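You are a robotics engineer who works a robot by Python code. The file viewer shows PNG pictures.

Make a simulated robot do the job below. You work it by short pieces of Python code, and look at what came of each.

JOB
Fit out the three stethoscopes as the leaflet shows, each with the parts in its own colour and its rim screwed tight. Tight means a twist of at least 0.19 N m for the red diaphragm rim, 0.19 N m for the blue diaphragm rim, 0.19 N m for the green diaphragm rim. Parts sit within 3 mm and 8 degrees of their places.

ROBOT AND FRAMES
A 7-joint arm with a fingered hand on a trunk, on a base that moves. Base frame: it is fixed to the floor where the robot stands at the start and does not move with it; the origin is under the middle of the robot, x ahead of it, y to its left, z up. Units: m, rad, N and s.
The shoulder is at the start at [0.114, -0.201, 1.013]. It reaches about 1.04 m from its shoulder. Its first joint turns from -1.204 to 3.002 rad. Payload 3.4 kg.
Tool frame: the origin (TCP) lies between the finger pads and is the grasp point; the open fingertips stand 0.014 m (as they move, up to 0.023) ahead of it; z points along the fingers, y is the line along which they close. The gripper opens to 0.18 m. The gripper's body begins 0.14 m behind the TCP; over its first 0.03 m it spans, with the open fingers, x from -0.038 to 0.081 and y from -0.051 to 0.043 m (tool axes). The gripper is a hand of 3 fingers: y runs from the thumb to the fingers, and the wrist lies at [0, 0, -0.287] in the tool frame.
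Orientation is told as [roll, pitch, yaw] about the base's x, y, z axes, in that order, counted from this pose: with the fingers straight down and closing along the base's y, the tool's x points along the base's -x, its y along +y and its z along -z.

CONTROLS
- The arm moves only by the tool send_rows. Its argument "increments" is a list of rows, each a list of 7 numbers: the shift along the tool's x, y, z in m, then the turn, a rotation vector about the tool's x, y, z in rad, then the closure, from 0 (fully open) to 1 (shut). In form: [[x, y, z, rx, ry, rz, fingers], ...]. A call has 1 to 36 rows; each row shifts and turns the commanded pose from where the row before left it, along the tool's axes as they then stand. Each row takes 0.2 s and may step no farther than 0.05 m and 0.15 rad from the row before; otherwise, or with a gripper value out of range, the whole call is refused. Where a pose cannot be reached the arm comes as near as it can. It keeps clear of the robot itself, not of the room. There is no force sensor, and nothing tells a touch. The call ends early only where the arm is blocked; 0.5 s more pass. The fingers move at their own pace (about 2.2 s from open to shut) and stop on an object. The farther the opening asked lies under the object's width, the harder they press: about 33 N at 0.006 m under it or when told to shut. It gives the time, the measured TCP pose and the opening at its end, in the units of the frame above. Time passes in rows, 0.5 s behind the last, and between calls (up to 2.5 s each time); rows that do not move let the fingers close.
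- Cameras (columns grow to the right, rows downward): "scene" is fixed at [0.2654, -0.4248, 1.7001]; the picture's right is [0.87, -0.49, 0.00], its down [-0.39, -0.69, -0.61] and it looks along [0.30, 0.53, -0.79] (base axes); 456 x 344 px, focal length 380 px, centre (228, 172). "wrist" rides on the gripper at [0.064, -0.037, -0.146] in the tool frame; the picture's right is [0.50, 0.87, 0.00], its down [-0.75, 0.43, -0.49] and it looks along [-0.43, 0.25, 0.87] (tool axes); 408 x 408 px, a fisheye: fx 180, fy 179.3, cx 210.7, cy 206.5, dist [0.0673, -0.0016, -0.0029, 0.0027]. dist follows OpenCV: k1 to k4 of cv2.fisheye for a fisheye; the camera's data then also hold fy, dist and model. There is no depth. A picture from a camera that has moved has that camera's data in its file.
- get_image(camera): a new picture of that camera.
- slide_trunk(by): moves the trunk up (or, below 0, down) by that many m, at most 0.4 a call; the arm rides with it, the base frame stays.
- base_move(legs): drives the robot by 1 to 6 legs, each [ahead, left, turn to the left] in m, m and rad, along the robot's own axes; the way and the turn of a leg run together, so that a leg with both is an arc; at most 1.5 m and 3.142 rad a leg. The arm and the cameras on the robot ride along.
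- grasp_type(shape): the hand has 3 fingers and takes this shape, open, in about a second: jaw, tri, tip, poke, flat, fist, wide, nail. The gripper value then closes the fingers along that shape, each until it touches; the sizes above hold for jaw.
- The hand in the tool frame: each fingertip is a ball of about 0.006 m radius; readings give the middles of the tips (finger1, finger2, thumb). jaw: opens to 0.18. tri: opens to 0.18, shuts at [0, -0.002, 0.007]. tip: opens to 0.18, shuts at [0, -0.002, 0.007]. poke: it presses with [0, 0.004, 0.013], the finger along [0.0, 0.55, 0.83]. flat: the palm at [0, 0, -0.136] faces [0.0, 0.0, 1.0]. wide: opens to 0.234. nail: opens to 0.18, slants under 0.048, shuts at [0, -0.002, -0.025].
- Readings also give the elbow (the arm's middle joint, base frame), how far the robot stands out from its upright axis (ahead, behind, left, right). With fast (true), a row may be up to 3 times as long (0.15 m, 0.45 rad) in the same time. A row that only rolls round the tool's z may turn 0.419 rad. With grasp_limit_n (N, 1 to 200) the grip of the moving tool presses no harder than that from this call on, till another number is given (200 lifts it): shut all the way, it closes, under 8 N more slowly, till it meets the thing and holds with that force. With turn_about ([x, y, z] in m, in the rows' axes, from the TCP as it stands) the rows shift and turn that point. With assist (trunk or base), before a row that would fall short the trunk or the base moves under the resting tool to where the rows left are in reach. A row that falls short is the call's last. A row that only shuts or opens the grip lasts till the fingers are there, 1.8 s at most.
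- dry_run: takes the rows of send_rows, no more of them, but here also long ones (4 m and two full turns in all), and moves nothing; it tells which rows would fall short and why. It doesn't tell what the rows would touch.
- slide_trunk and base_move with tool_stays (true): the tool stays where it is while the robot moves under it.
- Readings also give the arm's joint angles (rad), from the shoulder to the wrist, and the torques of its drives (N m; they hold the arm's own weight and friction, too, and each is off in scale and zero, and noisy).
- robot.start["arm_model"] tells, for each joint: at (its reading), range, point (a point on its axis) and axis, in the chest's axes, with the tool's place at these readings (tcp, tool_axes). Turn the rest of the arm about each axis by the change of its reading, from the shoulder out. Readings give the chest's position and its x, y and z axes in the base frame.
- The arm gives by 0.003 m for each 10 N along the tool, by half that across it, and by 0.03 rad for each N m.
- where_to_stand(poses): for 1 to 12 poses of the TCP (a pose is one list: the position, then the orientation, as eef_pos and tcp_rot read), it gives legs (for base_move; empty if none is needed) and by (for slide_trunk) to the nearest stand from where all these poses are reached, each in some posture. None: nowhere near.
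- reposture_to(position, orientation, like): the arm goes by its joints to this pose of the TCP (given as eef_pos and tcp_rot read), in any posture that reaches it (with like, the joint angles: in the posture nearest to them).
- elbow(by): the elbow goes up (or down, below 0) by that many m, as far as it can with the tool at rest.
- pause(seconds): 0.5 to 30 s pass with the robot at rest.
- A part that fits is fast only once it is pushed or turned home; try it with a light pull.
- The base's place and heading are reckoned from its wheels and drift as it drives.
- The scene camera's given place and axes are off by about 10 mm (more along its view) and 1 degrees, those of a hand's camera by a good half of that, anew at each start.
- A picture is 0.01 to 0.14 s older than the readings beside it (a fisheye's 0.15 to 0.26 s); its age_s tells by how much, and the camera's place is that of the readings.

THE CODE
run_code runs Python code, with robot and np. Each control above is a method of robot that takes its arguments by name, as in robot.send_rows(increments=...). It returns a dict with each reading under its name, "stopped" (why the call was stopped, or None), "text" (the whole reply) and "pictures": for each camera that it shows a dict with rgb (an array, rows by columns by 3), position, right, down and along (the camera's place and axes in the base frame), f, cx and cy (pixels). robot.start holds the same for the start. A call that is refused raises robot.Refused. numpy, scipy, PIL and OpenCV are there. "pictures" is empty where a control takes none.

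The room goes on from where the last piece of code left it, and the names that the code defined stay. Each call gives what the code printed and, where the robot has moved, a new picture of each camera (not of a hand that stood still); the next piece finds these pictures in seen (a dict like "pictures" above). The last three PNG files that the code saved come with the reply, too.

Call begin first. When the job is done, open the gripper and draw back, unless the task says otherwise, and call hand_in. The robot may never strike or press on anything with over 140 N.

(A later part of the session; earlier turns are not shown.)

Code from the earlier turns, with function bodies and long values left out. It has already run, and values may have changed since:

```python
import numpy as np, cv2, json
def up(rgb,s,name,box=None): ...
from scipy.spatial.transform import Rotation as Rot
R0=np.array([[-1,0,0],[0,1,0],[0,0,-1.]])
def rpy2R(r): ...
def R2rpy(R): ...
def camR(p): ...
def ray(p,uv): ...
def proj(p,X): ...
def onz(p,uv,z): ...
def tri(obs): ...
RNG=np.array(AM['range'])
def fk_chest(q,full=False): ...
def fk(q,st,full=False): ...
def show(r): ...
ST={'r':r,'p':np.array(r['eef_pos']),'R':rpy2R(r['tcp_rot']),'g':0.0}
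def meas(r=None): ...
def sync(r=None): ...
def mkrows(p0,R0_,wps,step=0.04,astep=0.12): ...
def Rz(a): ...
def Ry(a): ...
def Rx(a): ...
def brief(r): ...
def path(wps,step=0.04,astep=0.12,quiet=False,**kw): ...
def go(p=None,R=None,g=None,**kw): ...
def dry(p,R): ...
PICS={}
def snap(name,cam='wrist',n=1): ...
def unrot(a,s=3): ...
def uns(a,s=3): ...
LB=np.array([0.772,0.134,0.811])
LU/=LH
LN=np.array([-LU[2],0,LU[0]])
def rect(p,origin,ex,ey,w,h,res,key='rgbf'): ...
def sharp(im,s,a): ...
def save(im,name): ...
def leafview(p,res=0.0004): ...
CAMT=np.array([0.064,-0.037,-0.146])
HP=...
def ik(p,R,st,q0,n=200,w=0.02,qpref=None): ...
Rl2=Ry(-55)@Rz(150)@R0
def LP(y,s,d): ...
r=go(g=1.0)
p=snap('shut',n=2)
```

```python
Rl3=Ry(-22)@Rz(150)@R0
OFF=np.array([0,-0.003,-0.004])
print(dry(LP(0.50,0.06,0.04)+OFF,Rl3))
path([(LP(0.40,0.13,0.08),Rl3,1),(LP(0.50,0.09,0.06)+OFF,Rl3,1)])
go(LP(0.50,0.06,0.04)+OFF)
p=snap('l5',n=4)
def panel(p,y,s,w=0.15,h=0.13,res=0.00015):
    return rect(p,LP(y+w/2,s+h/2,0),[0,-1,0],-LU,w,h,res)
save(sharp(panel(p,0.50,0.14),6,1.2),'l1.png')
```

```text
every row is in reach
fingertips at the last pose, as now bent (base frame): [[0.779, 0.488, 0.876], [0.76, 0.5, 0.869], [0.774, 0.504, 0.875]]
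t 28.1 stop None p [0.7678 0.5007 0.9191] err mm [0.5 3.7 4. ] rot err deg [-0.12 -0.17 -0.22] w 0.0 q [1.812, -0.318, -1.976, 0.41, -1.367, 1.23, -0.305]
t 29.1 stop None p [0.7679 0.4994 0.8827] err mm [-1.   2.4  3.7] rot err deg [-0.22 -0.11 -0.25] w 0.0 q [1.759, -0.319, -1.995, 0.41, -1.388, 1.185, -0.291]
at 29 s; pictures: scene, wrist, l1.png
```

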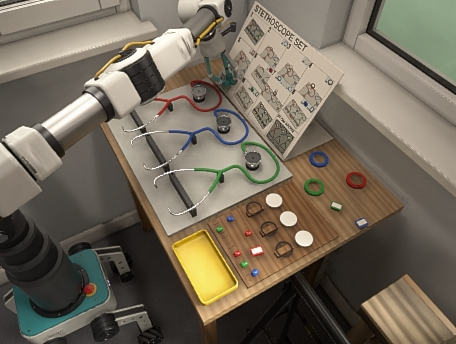

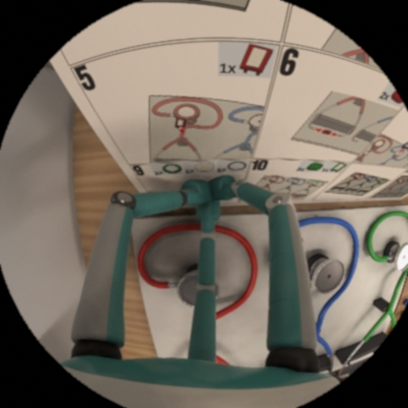

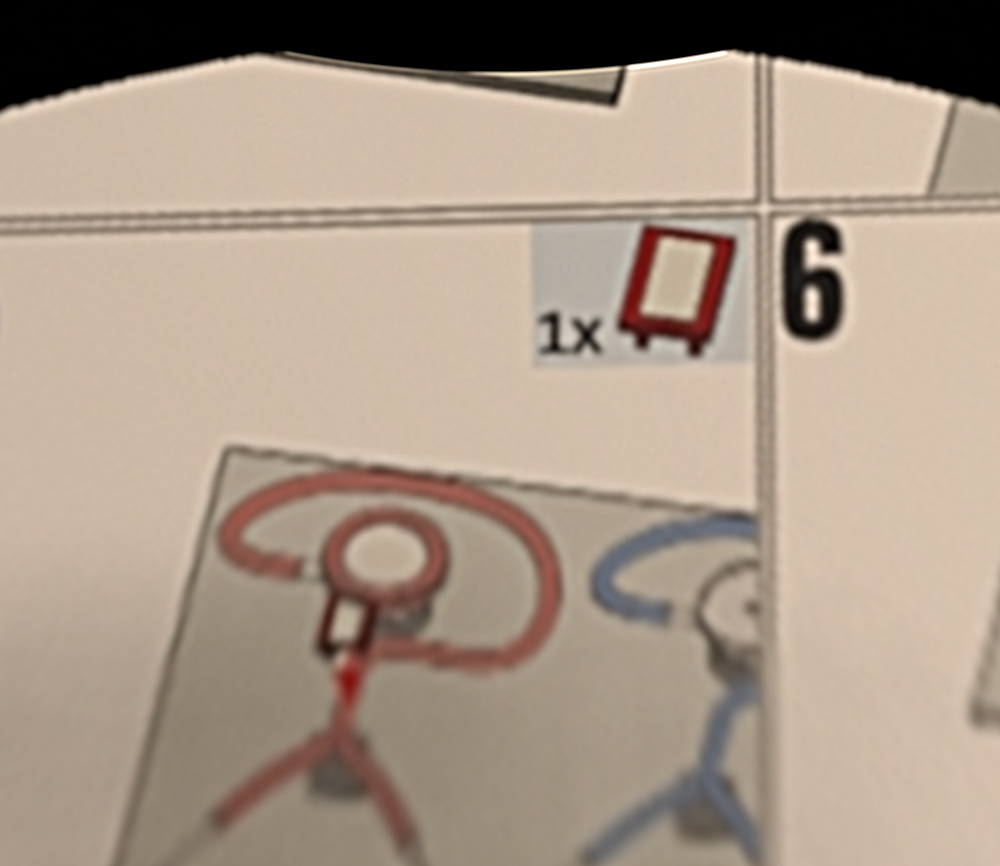

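```python
for nm,y in (('l6',0.395),('l7',0.29),('l8',0.185)):
    go(LP(y,0.05,0.04)+OFF)
    p=snap(nm,n=4)
    save(sharp(panel(p,y,0.13,0.13,0.12,0.00013),6,1.2),nm+'.png')
```

```text
t 30.2 stop None p [0.7619 0.3942 0.8721] err mm [-1.8  2.2  1.6] rot err deg [-0.19 -0.26 -0.22] w 0.0 q [1.878, -0.002, -2.061, 0.892, -1.405, 1.079, -0.148]
t 31.5 stop None p [0.7629 0.2904 0.8728] err mm [-0.8  3.4  2.3] rot err deg [-0.2  -0.19 -0.23] w 0.0 q [1.92, 0.239, -2.075, 1.107, -1.452, 1.033, -0.178]
t 32.9 stop None p [0.7635 0.1857 0.8736] err mm [-0.2  3.7  3.1] rot err deg [-0.25 -0.16 -0.25] w 0.0 q [1.941, 0.447, -2.1, 1.21, -1.466, 0.995, -0.288]
at 33 s; pictures: scene, wrist, l6.png, l7.png, l8.png
```

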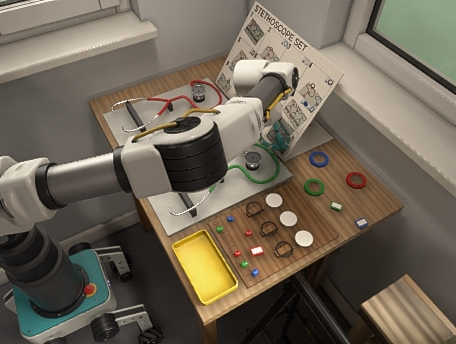

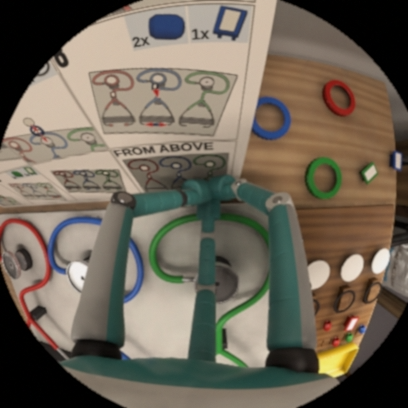

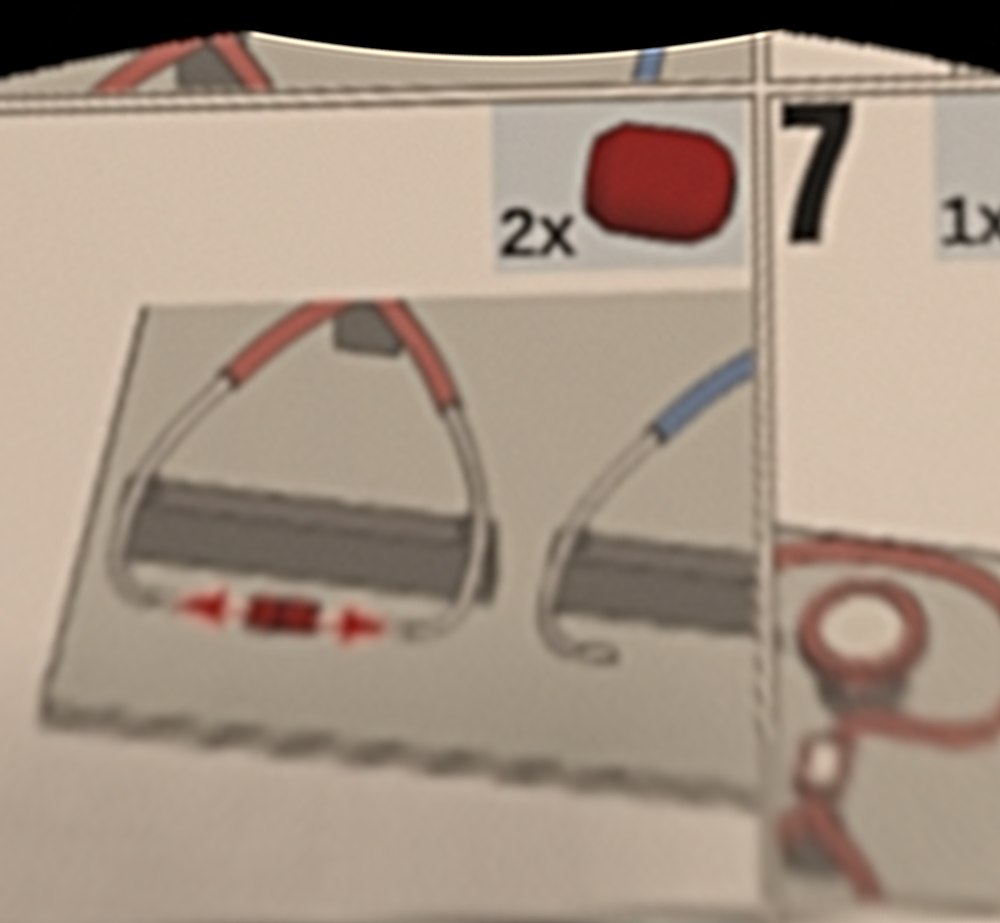

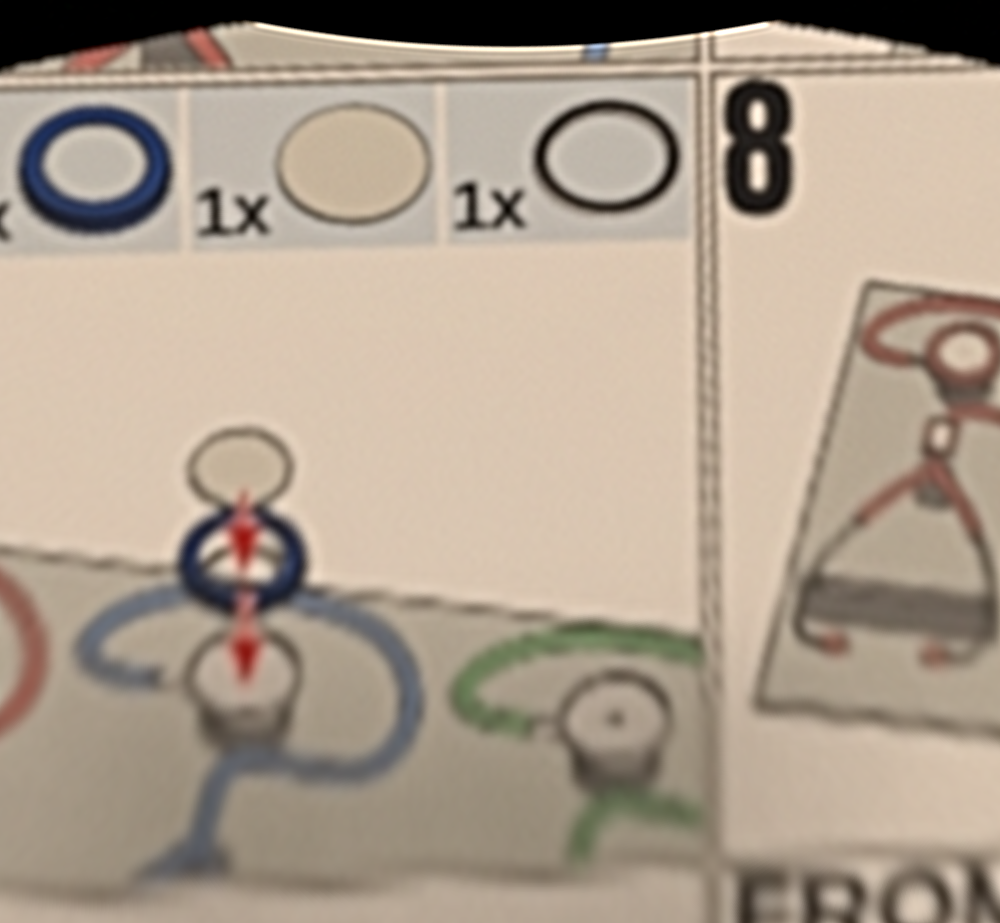

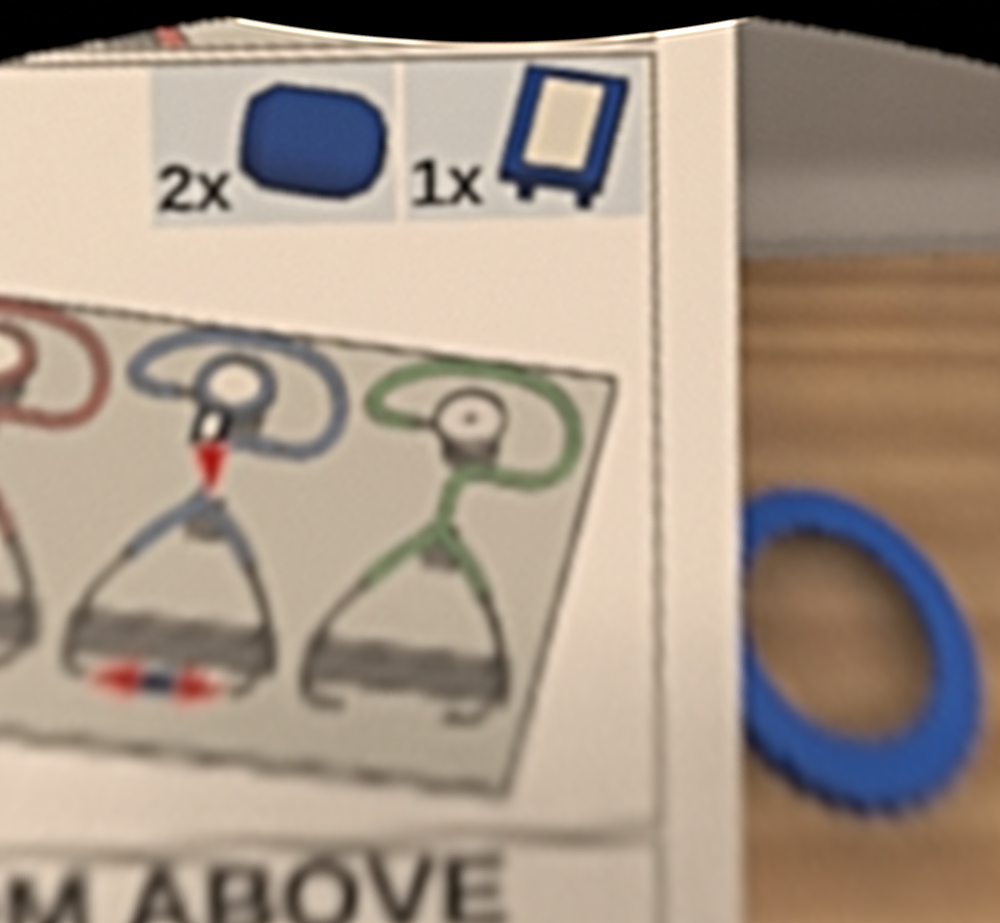

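```python
for nm,y in (('l4',0.21),('l3',0.315),('l2',0.42)):
    go(LP(y,0.125,0.04)+OFF)
    p=snap(nm,n=4)
    save(sharp(panel(p,y,0.225,0.13,0.12,0.00013),6,1.2),nm+'.png')
```

```text
t 34.4 stop None p [0.8037 0.209  0.9388] err mm [1.1 2.  4.2] rot err deg [-0.2  -0.19 -0.23] w 0.0 q [1.957, 0.339, -2.026, 0.983, -1.375, 1.114, -0.426]
t 35.6 stop None p [0.8021 0.3143 0.9365] err mm [-0.5  2.3  1.9] rot err deg [-0.19 -0.06 -0.25] w 0.0 q [1.915, 0.122, -2.014, 0.833, -1.36, 1.143, -0.351]
t 36.8 stop None p [0.8026 0.4205 0.9386] err mm [0.  3.5 4. ] rot err deg [-0.19 -0.06 -0.25] w 0.0 q [1.845, -0.161, -1.986, 0.497, -1.333, 1.213, -0.389]
at 37 s; pictures: scene, wrist, l4.png, l3.png, l2.png
```

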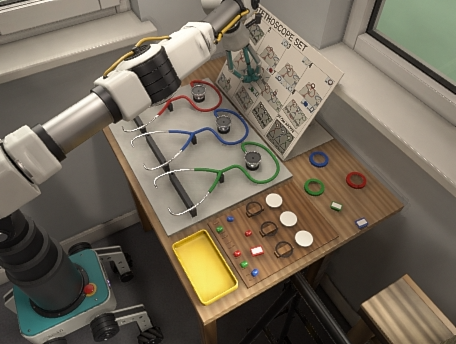

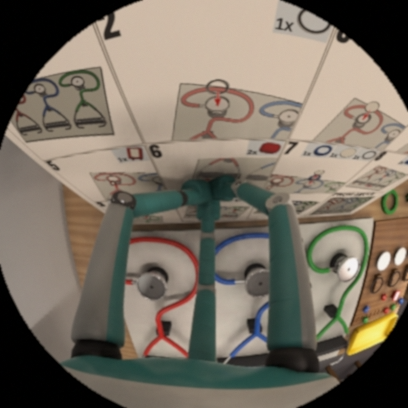

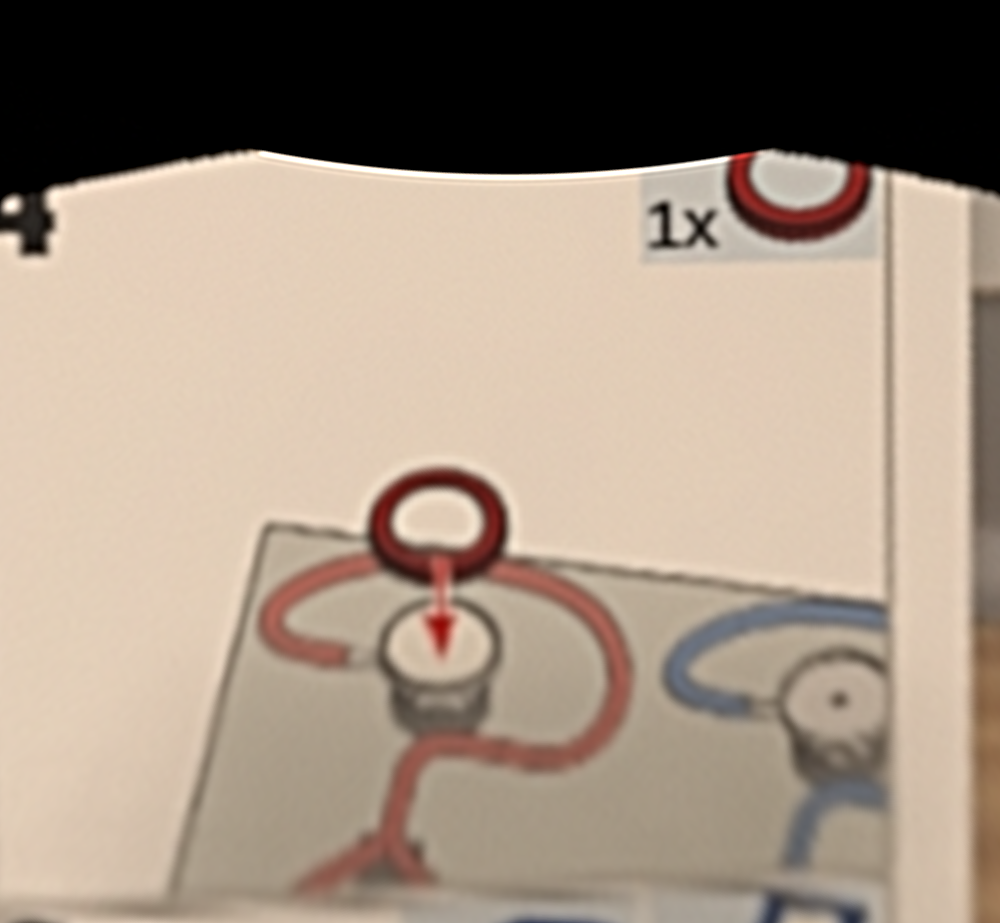

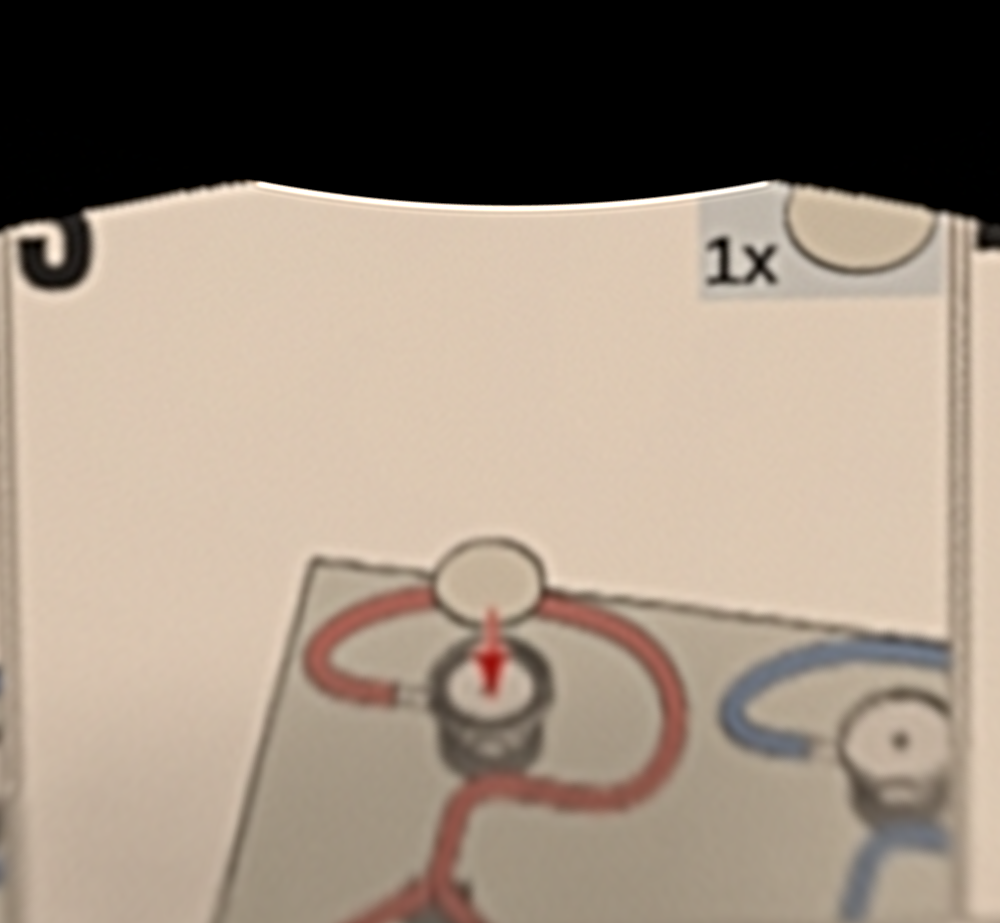

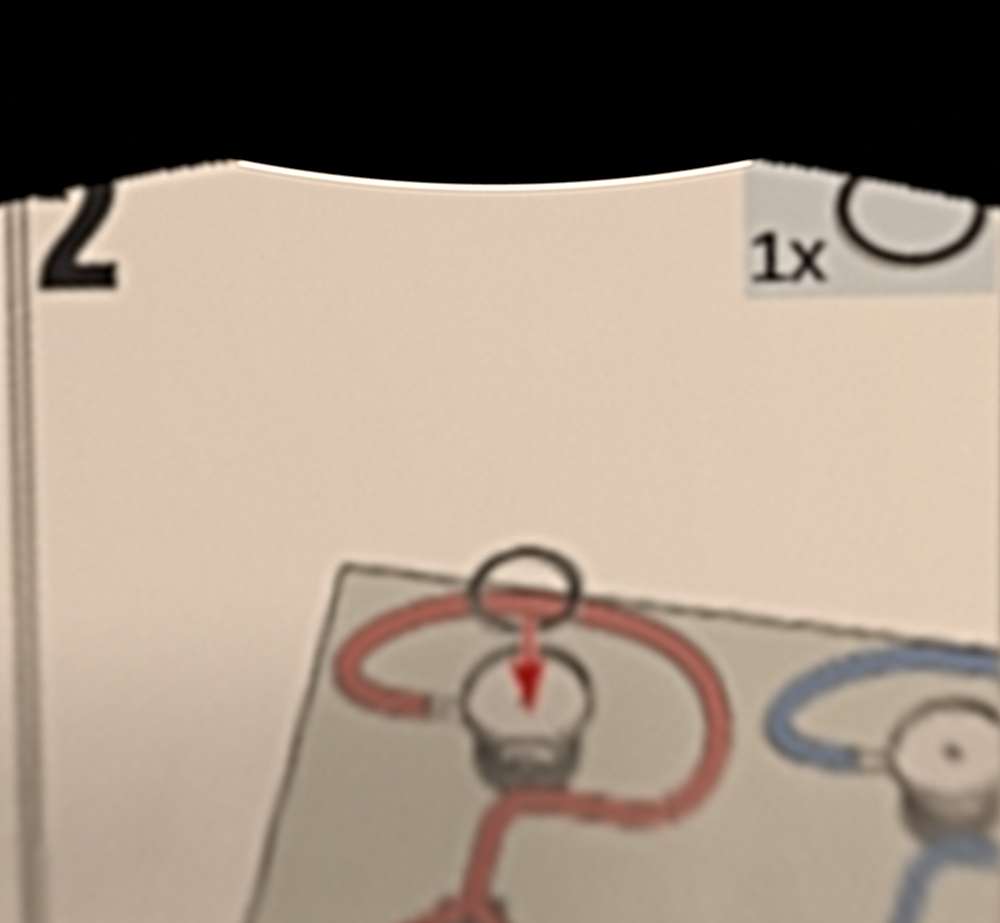

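```python
def toolR(z,camdir):
    z=np.array(z,float);z/=np.linalg.norm(z);c=np.array(camdir,float);c-=z*(c@z);c/=np.linalg.norm(c)
    ct=np.array([0.866,-0.5,0]);A=np.array([ct,np.cross([0,0,1],ct),[0,0,1]]).T;B=np.array([c,np.cross(z,c),z]).T
    return B@A.T
ey=np.array([0,1.,0]);a=np.radians(38)
Rs=toolR(-LN*np.cos(a)+ey*np.sin(a)+np.array([0,0,-0.1]),-ey)
go(LP(0.36,0.16,0.12),Ry(-35)@Rz(150)@R0)
print(dry(LP(0.32,0.16,0.12),Rs))
print(ik(LP(0.30,0.07,0.04),Rs,ST['r'],ST['r']['joint angles']))
```

```text
t 38.7 stop None p [0.7509 0.3642 1.0161] err mm [-1.4  4.2  6.1] rot err deg [ 0.01 -0.09 -0.29] w 0.0 q [2.161, 0.138, -2.075, 1.239, -1.517, 1.044, 0.07]
every row is in reach
fingertips at the last pose, as now bent (base frame): [[0.753, 0.327, 1.003], [0.752, 0.332, 1.008], [0.753, 0.327, 1.01]]
(array([ 1.2436,  0.7007, -1.2864,  1.431 , -1.7822,  0.468 ,  0.825 ]), np.float64(5.366428038678958e-06), np.float64(3.83753381247252e-05), array([ 0.3372, -0.1218,  1.0496]))
at 39 s; pictures: scene, wrist
```

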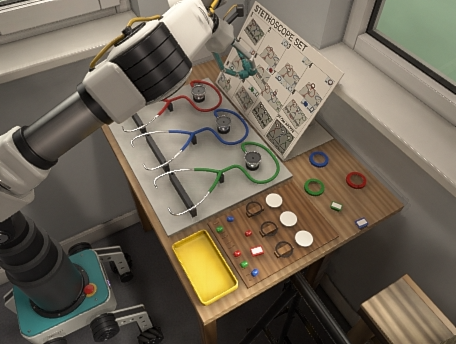

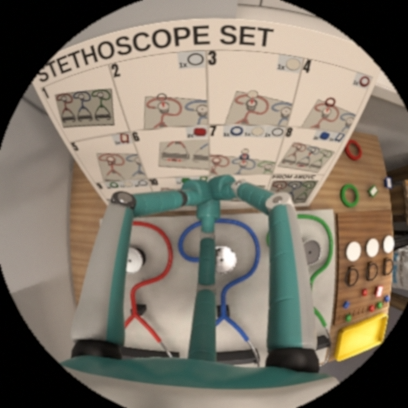

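```python
go(LP(0.32,0.16,0.12),Rs)
r=go(LP(0.31,0.07,0.04)+OFF,Rs);print(r['elbow'])
p=snap('l12',n=6)
save(sharp(panel(p,0.21,0.05,0.13,0.12,0.00012),7,1.5),'l1.png')
```

```text
t 42.9 stop None p [0.753  0.3232 1.0129] err mm [0.7 3.2 2.9] rot err deg [-0.08 -0.03  0.13] w 0.0 q [1.995, 0.675, -2.012, 1.592, -1.604, 0.286, 1.251]
t 45.5 stop None p [0.7752 0.3105 0.8914] err mm [1.1 3.5 3.8] rot err deg [-0.08 -0.03  0.13] w 0.0 q [1.689, 0.651, -1.948, 1.435, -1.644, 0.155, 1.089]
[0.3724, -0.1075, 1.1665]
at 46 s; pictures: scene, wrist, l1.png
```

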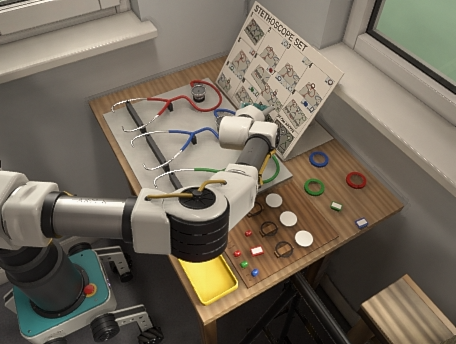

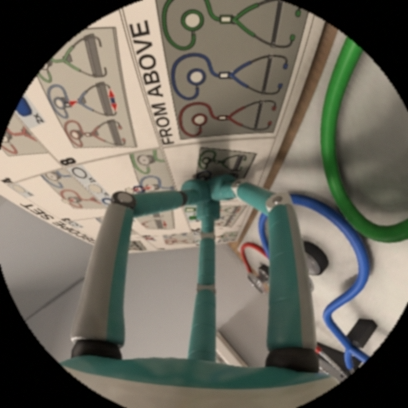

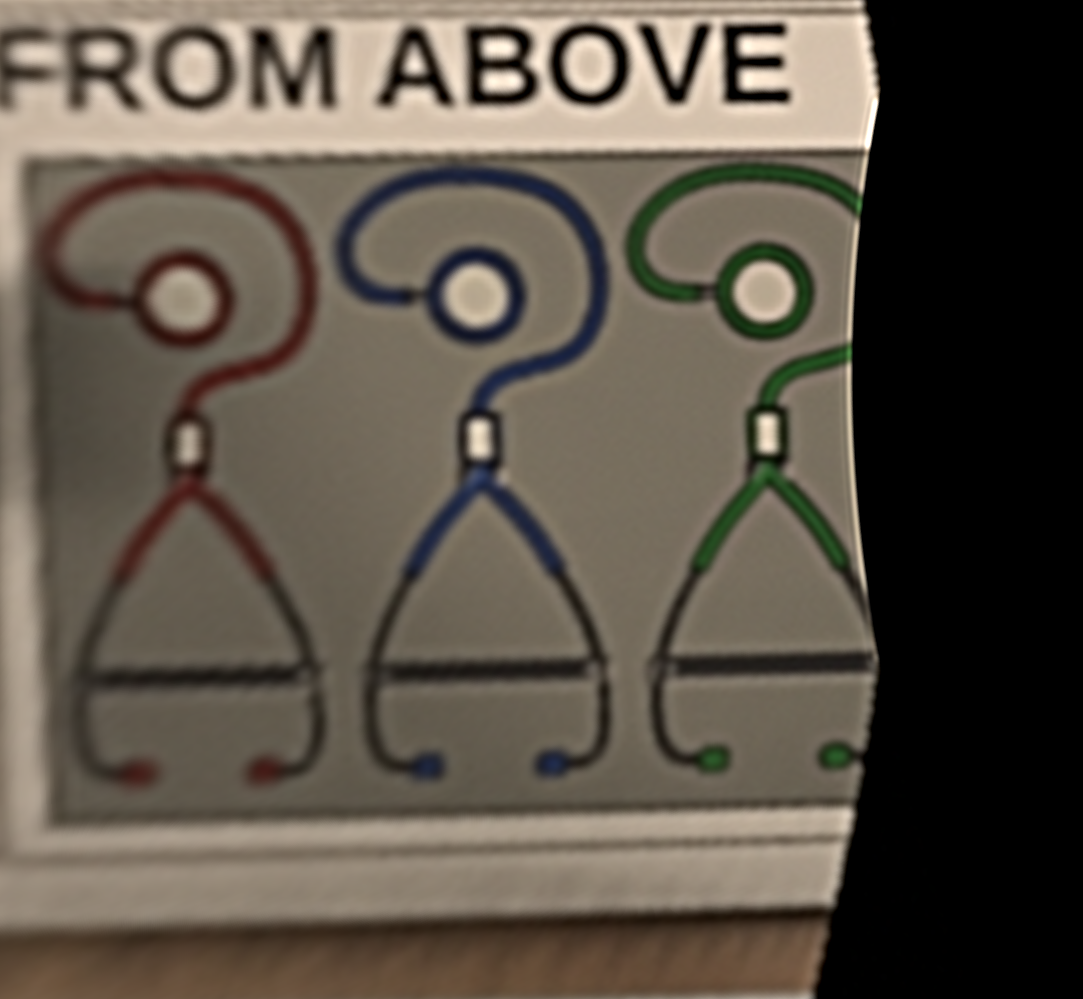

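```python
go(LP(0.285,0.07,0.036)+OFF,Rs);p=snap('l12b',n=6)
save(sharp(panel(p,0.21,0.05,0.13,0.12,0.00012),7,1.5),'l1.png')
go(LP(0.335,0.07,0.036)+OFF,Rs);p=snap('l12c',n=6)
go(LP(0.40,0.07,0.036)+OFF,Rs);p=snap('l11',n=6)
save(sharp(panel(p,0.32,0.05,0.13,0.12,0.00012),7,1.5),'l2.png')
go(LP(0.50,0.07,0.036)+OFF,Rs);p=snap('l10',n=6)
save(sharp(panel(p,0.45,0.05,0.2,0.12,0.00016),6,1.5),'l3.png')
```

```text
t 46.4 stop None p [0.7766 0.2839 0.8873] err mm [-0.9  1.9  1.8] rot err deg [-0.1   0.05  0.21] w 0.0 q [1.616, 0.717, -1.881, 1.433, -1.45, 0.168, 0.813]
t 48.2 stop None p [0.7762 0.3352 0.8892] err mm [-1.3  3.2  3.7] rot err deg [-0.15  0.04  0.27] w 0.0 q [1.658, 0.607, -1.88, 1.421, -1.819, 0.208, 1.251]
t 49.3 stop None p [0.7777 0.3998 0.8883] err mm [0.2 2.8 2.8] rot err deg [-0.08 -0.03  0.07] w 0.0 q [1.592, 0.494, -1.733, 1.4, -2.075, 0.342, 1.468]
t 51.0 stop None p [0.7776 0.4991 0.8869] err mm [0.1 2.1 1.4] rot err deg [-0.08 -0.03 -0.04] w 0.0 q [1.541, 0.278, -1.648, 1.272, -2.218, 0.443, 1.587]
at 51 s; pictures: scene, wrist, l1.png, l2.png, l3.png
```

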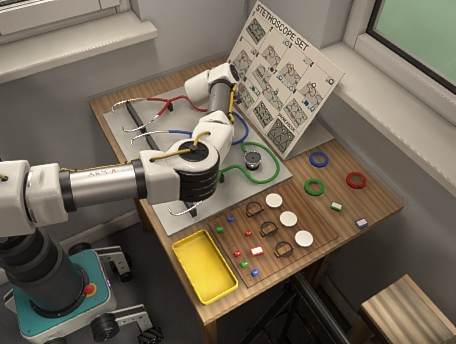

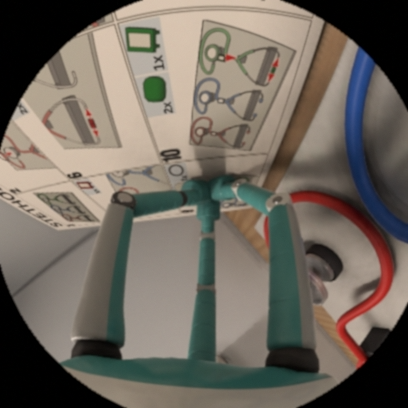

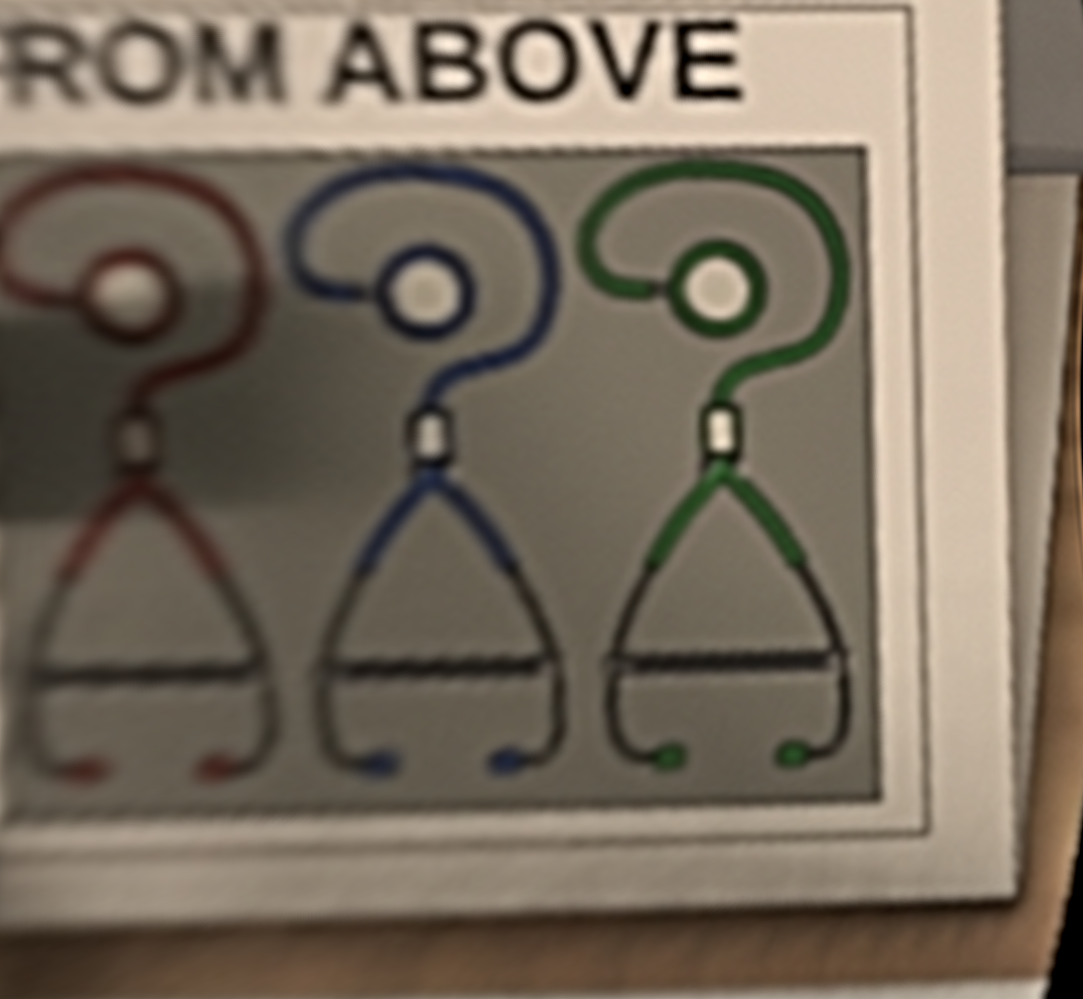

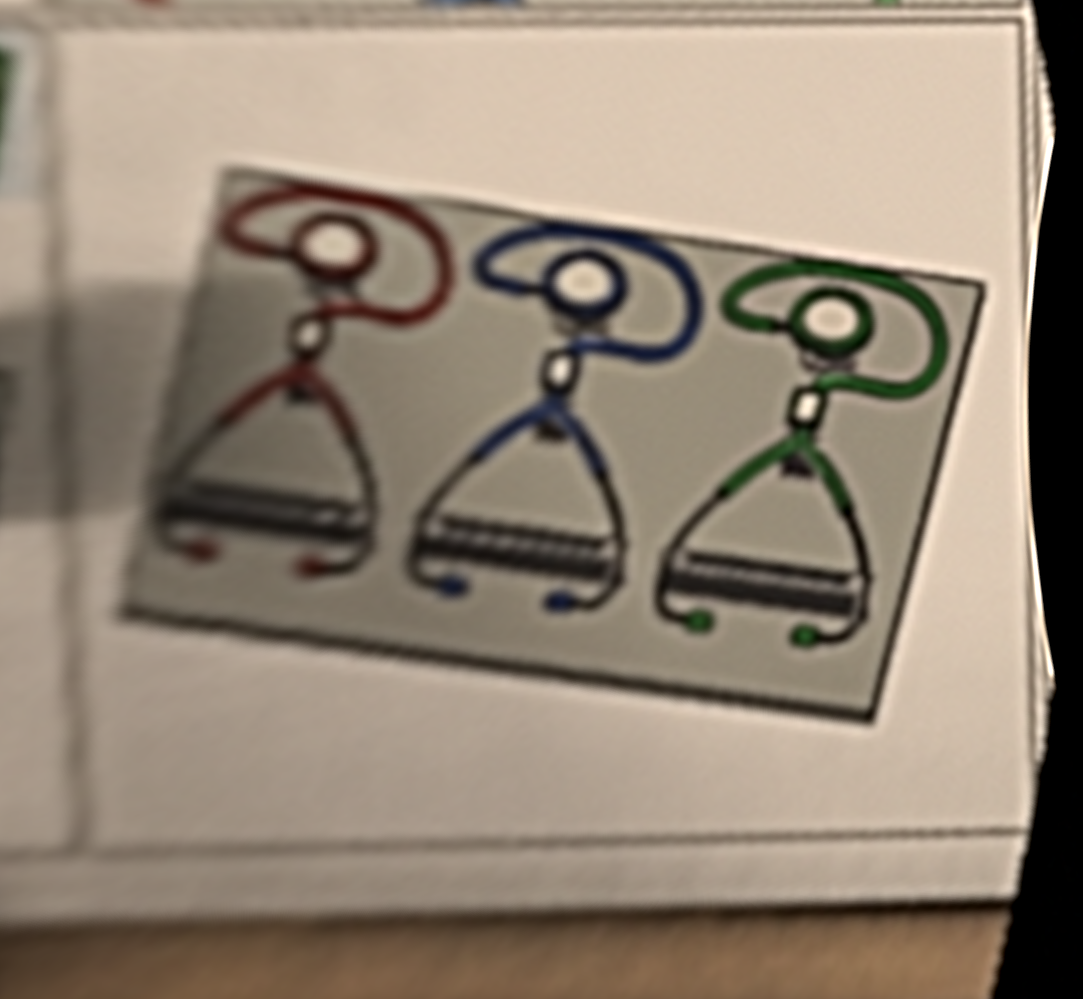

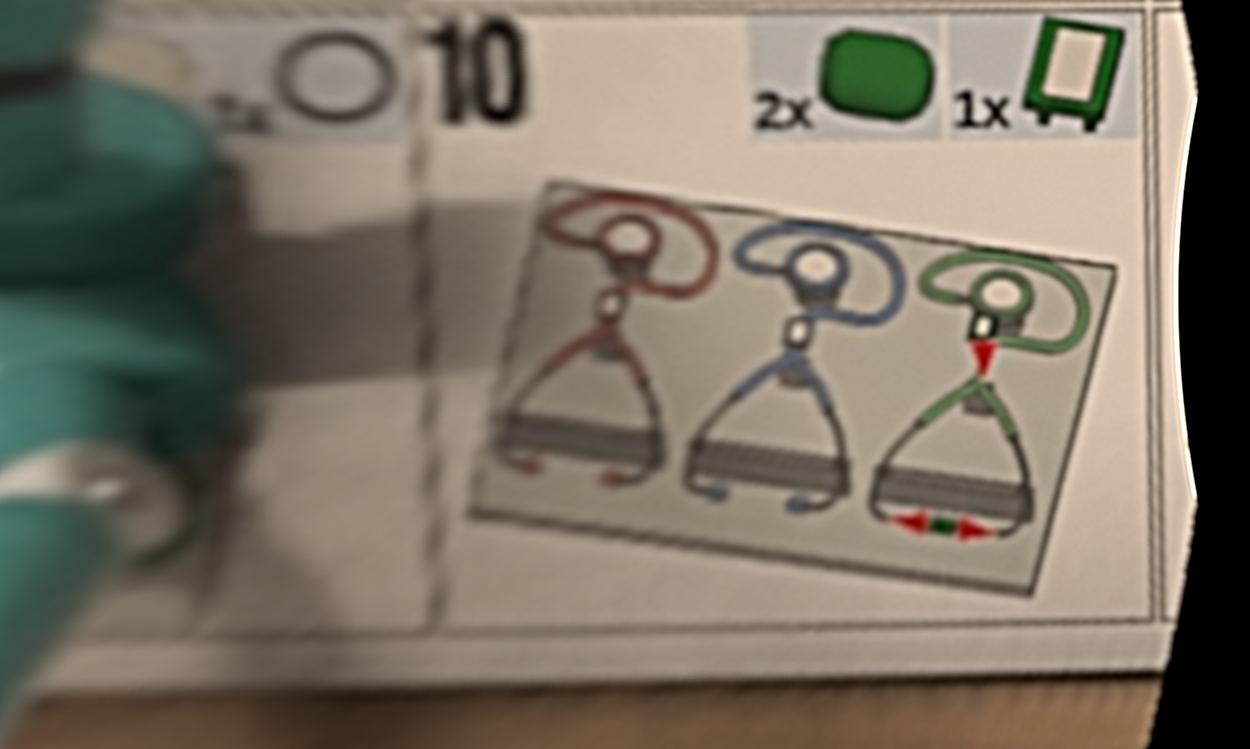

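```python
go(LP(0.40,0.16,0.14),Rs)
def RD(yaw): return Rz(yaw)@R0
go([0.60,0.2,1.05],RD(150))
r=robot.base_move(legs=[[0.14,0.0,0.0]]);show(r);sync(r)
```

```text
t 52.5 stop None p [0.7341 0.4034 1.0206] err mm [-1.1  3.4  0.2] rot err deg [-0.2  -0.    0.12] w 0.0 q [1.752, 0.574, -1.62, 1.614, -1.99, 0.579, 1.503]
t 55.9 stop None p [0.5986 0.2047 1.0541] err mm [-1.4  4.7  4.1] rot err deg [ 0.05 -0.03  0.11] w 0.0 q [2.035, 0.534, -1.723, 1.333, -1.276, 1.682, -0.26]
stopped None
t 57.8
eef_pos [0.7432, 0.2018, 1.0536]
tcp_rot [-0.001, 0.0, 2.618]
gripper_width 0.0
joint angles [2.035, 0.532, -1.723, 1.332, -1.276, 1.682, -0.26]
joint torques [24.14, -0.36, 8.82, -3.34, 0.76, -0.17, -0.04]
elbow [0.5171, -0.0667, 1.2931]
trunk travel left (down, up) [-0.279, 0.263]
robot x, y, heading [0.1432, 0.3025, -0.004]
stands out [0.699, 0.274, 0.249, 0.452]
chest position [0.1751, 0.2984, 1.1733]
chest axes [[0.9955, -0.0031, -0.0951], [0.0034, 1.0, 0.0034], [0.0951, -0.0037, 0.9955]]
at 58 s; pictures: scene, wrist
```

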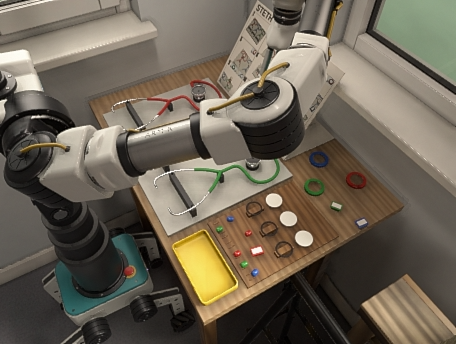

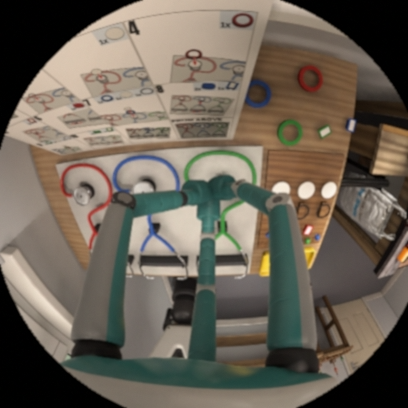

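```python
def camat(c,R): return np.array(c)-R@CAMT
def topview(p,cx,cy,z,w=0.2,h=0.2,res=0.0002):
    # up = +x, left = +y
    return rect(p,np.array([cx+h/2,cy+w/2,z]),[0,-1,0],[-1,0,0],w,h,res)
R=RD(150)
go(camat([0.85,-0.03,1.10],R),R)
go(camat([0.85,-0.03,1.04],R),R);p=snap('p1',n=3);save(sharp(topview(p,0.85,-0.03,0.81,0.28,0.22,0.00025),5,1),'l1.png')
go(camat([0.64,-0.04,1.04],R),R);p=snap('p2',n=3);save(sharp(topview(p,0.64,-0.04,0.81,0.28,0.22,0.00025),5,1),'l2.png')
go(camat([0.52,-0.04,1.04],R),R);p=snap('p3',n=3);save(sharp(topview(p,0.52,-0.04,0.81,0.28,0.22,0.00025),5,1),'l3.png')
```

```text
t 60.4 stop None p [ 0.776  -0.0302  0.9545] err mm [-0.1 -0.2  0.5] rot err deg [ 0.05 -0.03  0.  ] w 0.0 q [1.894, 0.885, -1.773, 1.25, -1.431, 1.595, -0.7]
t 61.3 stop None p [ 0.7768 -0.0301  0.8938] err mm [ 0.7 -0.1 -0.2] rot err deg [0.11 0.07 0.  ] w 0.0 q [1.82, 0.897, -1.78, 1.272, -1.459, 1.511, -0.688]
t 63.0 stop None p [ 0.5657 -0.0381  0.8923] err mm [-0.4  1.9 -1.7] rot err deg [ 0.09 -0.19  0.  ] w 0.0 q [1.861, 1.372, -1.752, 2.011, -1.539, 1.562, -0.415]
t 64.3 stop None p [ 0.4448 -0.0392  0.8937] err mm [-1.3  0.8 -0.3] rot err deg [ 0.09 -0.19  0.  ] w 0.0 q [1.848, 1.655, -1.676, 2.347, -1.538, 1.632, -0.356]
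at 64 s; pictures: scene, wrist, l1.png, l2.png, l3.png
```

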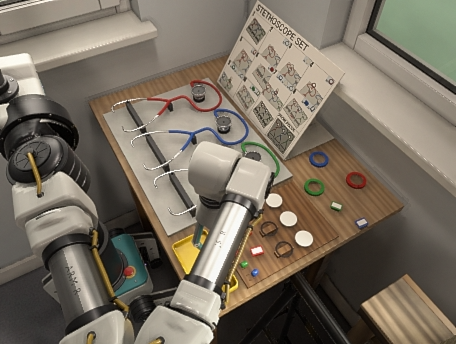

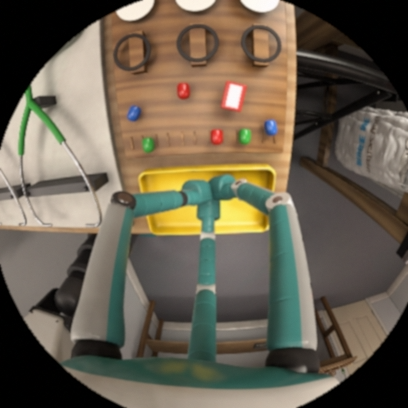

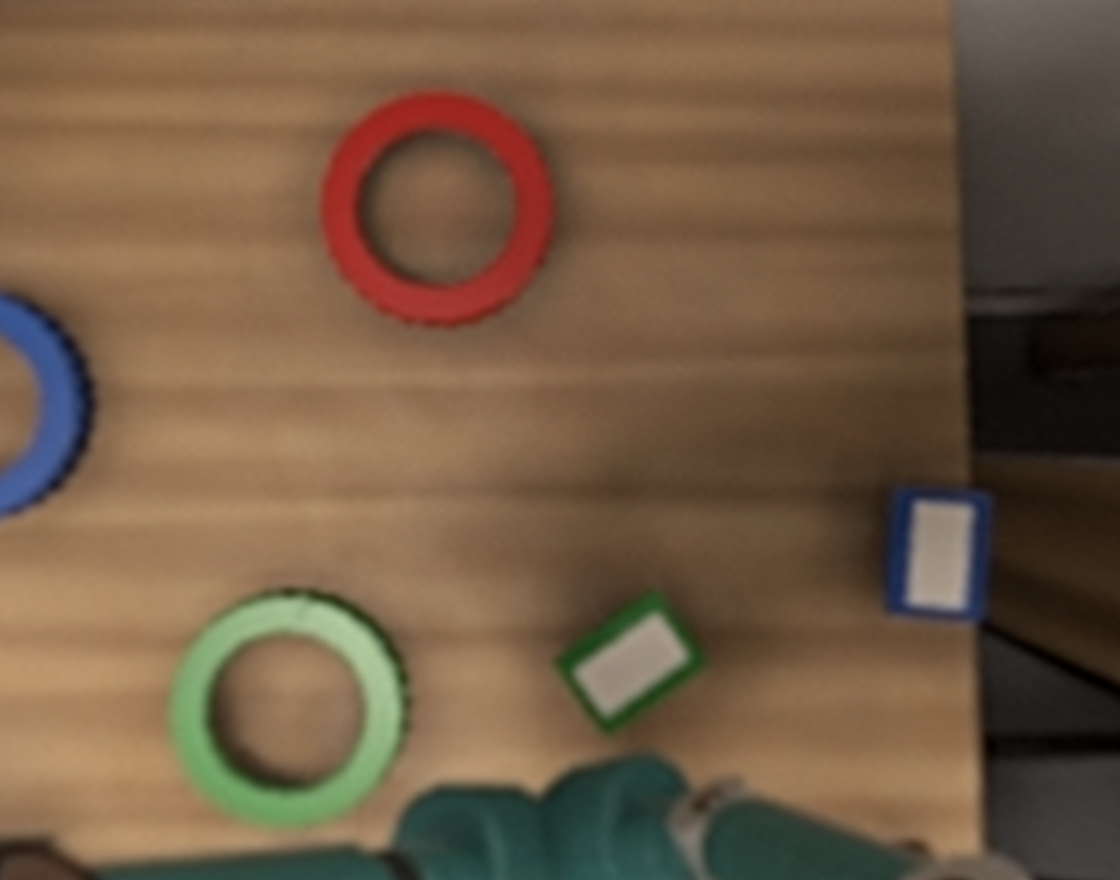

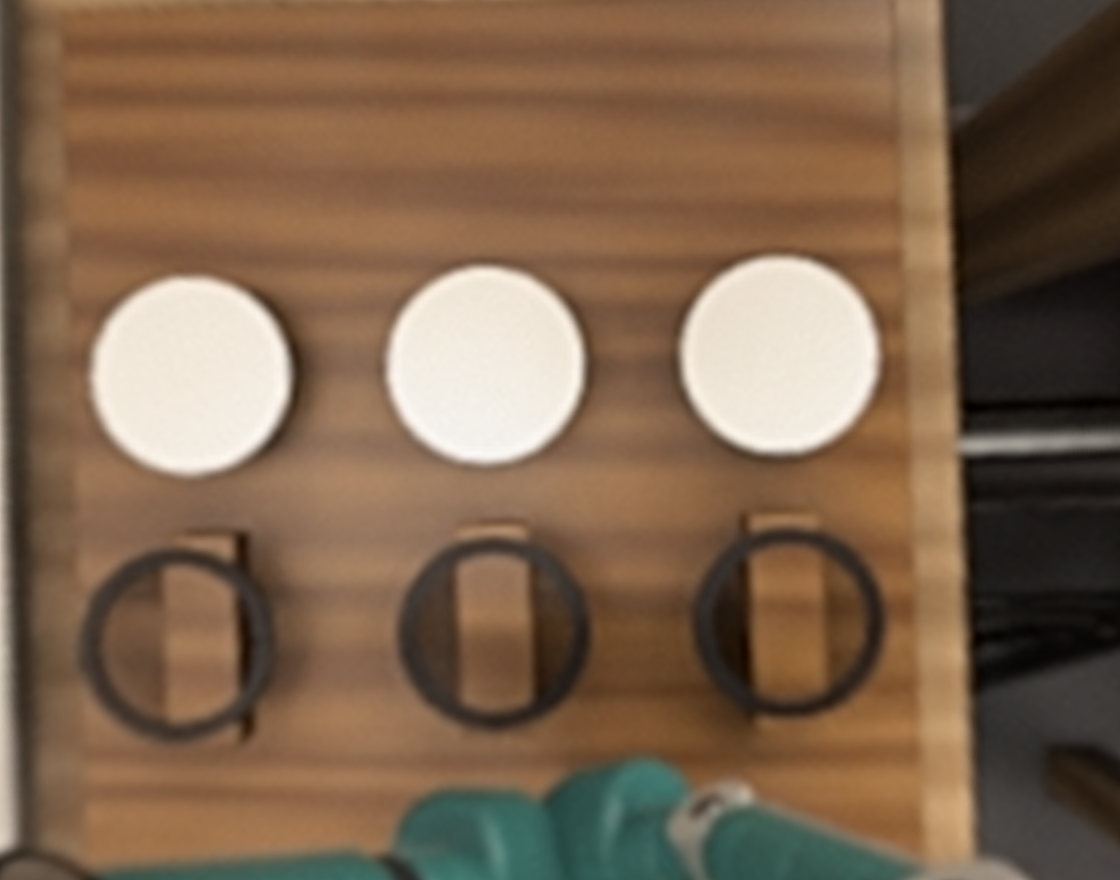

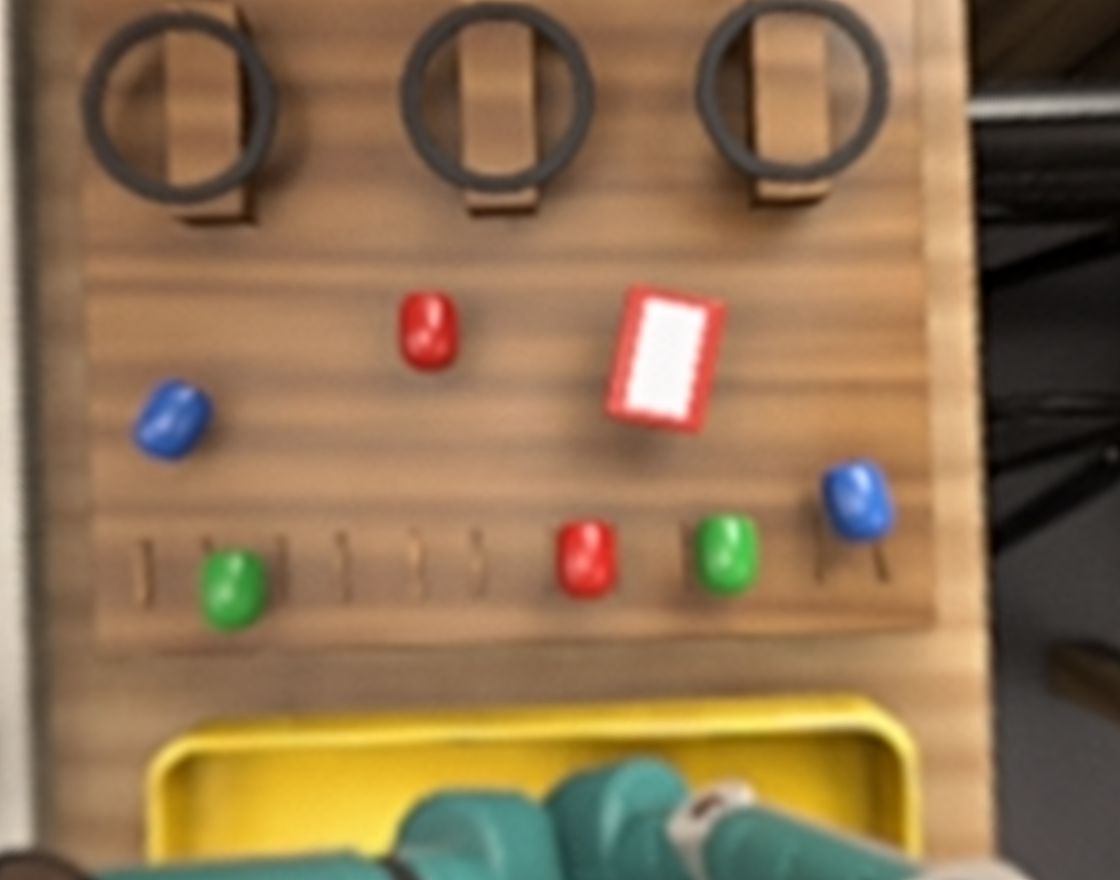

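```python
def tiltR(yaw,tilt):
    # camera side azimuth = yaw-150 deg; tilt>0 lowers the camera side (hand leans toward the camera side)
    return Rz(yaw-150)@Ry(tilt)@Rz(150)@R0
go([0.58,-0.03,0.93],RD(150),0.0)
cal=[]
views=[(150,0,[0.58,-0.03,0.90]),(105,0,[0.58,-0.03,0.90]),(60,0,[0.58,-0.03,0.90]),(15,0,[0.58,-0.03,0.90]),(-25,0,[0.58,-0.03,0.90]),(-25,0,[0.62,-0.05,0.97]),(60,0,[0.58,0.02,0.97]),(150,0,[0.52,-0.03,0.97]),(195,0,[0.58,-0.03,0.90]),(240,0,[0.58,-0.03,0.90]),(285,0,[0.58,-0.03,0.90]),(240,0,[0.58,-0.10,0.97])]
for i,(yaw,t,P) in enumerate(views):
    r=go(P,tiltR(yaw,t));
    if r['stopped']: break
    snap('c%d'%i,n=2);cal.append('c%d'%i)
m=np.vstack([np.hstack([PICS[cal[j*4+i]]['rgb'] for i in range(4)]) for j in range(3)]);save(m,'l1.png')
```

```text
t 65.6 stop None p [ 0.5816 -0.0288  0.9295] err mm [ 1.6  1.2 -0.5] rot err deg [0.08 0.02 0.  ] w 0.1789 q [1.854, 1.312, -1.667, 1.958, -1.496, 1.637, -0.403]
t 66.4 stop None p [ 0.5783 -0.0295  0.9004] err mm [-1.7  0.5  0.4] rot err deg [ 0.09 -0.19  0.06] w 0.1789 q [1.803, 1.325, -1.686, 1.974, -1.536, 1.578, -0.403]
t 68.2 stop None p [ 0.5816 -0.0271  0.8992] err mm [ 1.6  2.9 -0.8] rot err deg [ 0.02 -0.29 -0.09] w 0.1789 q [1.819, 1.319, -1.702, 1.972, -1.534, 1.571, 0.387]
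t 70.1 stop None p [ 0.5799 -0.0285  0.9001] err mm [-0.1  1.5  0.1] rot err deg [-0.25  0.14 -0.24] w 0.1789 q [1.784, 1.316, -1.665, 1.969, -1.539, 1.585, 1.175]
t 72.3 stop None p [ 0.5798 -0.0293  0.8994] err mm [-0.2  0.7 -0.6] rot err deg [-0.1  -0.08 -0.1 ] w 0.1789 q [1.738, 1.318, -1.634, 1.967, -1.553, 1.58, 1.957]
t 74.2 stop None p [ 0.5811 -0.0282  0.8993] err mm [ 1.1  1.8 -0.7] rot err deg [-0.12 -0.13 -0.04] w 0.1789 q [1.71, 1.318, -1.599, 1.967, -1.557, 1.588, 2.653]
t 75.3 stop None p [ 0.6223 -0.0479  0.9698] err mm [ 2.3  2.1 -0.2] rot err deg [-0.05 -0.1   0.08] w 0.1789 q [1.801, 1.248, -1.504, 1.796, -1.489, 1.752, 2.559]
t 78.4 stop None p [0.5792 0.0211 0.9701] err mm [-0.8  1.1  0.1] rot err deg [ 0.04 -0.16 -0.01] w 0.1789 q [1.82, 1.203, -1.501, 1.99, -1.44, 1.742, 1.319]
t 81.9 stop None p [ 0.5203 -0.0295  0.9693] err mm [ 0.3  0.5 -0.7] rot err deg [-0.06 -0.1  -0.06] w 0.1789 q [1.735, 1.421, -1.395, 2.119, -1.438, 1.778, -0.339]
t 83.7 stop None p [ 0.581  -0.029   0.8997] err mm [ 1.   1.  -0.3] rot err deg [-0.14  0.08  0.05] w 0.1789 q [1.642, 1.316, -1.497, 1.967, -1.56, 1.628, -1.183]
t 85.7 stop None p [ 0.5797 -0.0295  0.8987] err mm [-0.3  0.5 -1.3] rot err deg [-0.09 -0.28  0.08] w 0.1789 q [1.702, 1.326, -1.548, 1.977, -1.55, 1.62, -1.972]
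t 87.6 stop None p [ 0.58   -0.0296  0.8995] err mm [ 0.   0.4 -0.5] rot err deg [ 0.18 -0.01 -0.06] w 0.1789 q [1.663, 1.325, -1.508, 1.972, -1.55, 1.625, -2.759]
t 89.5 stop None p [ 0.5811 -0.0978  0.9685] err mm [ 1.1  2.2 -1.5] rot err deg [ 0.49  0.05 -0.09] w 0.1789 q [1.805, 1.415, -1.48, 1.855, -1.485, 1.778, -2.169]
at 89 s; pictures: scene, wrist, l1.png
```

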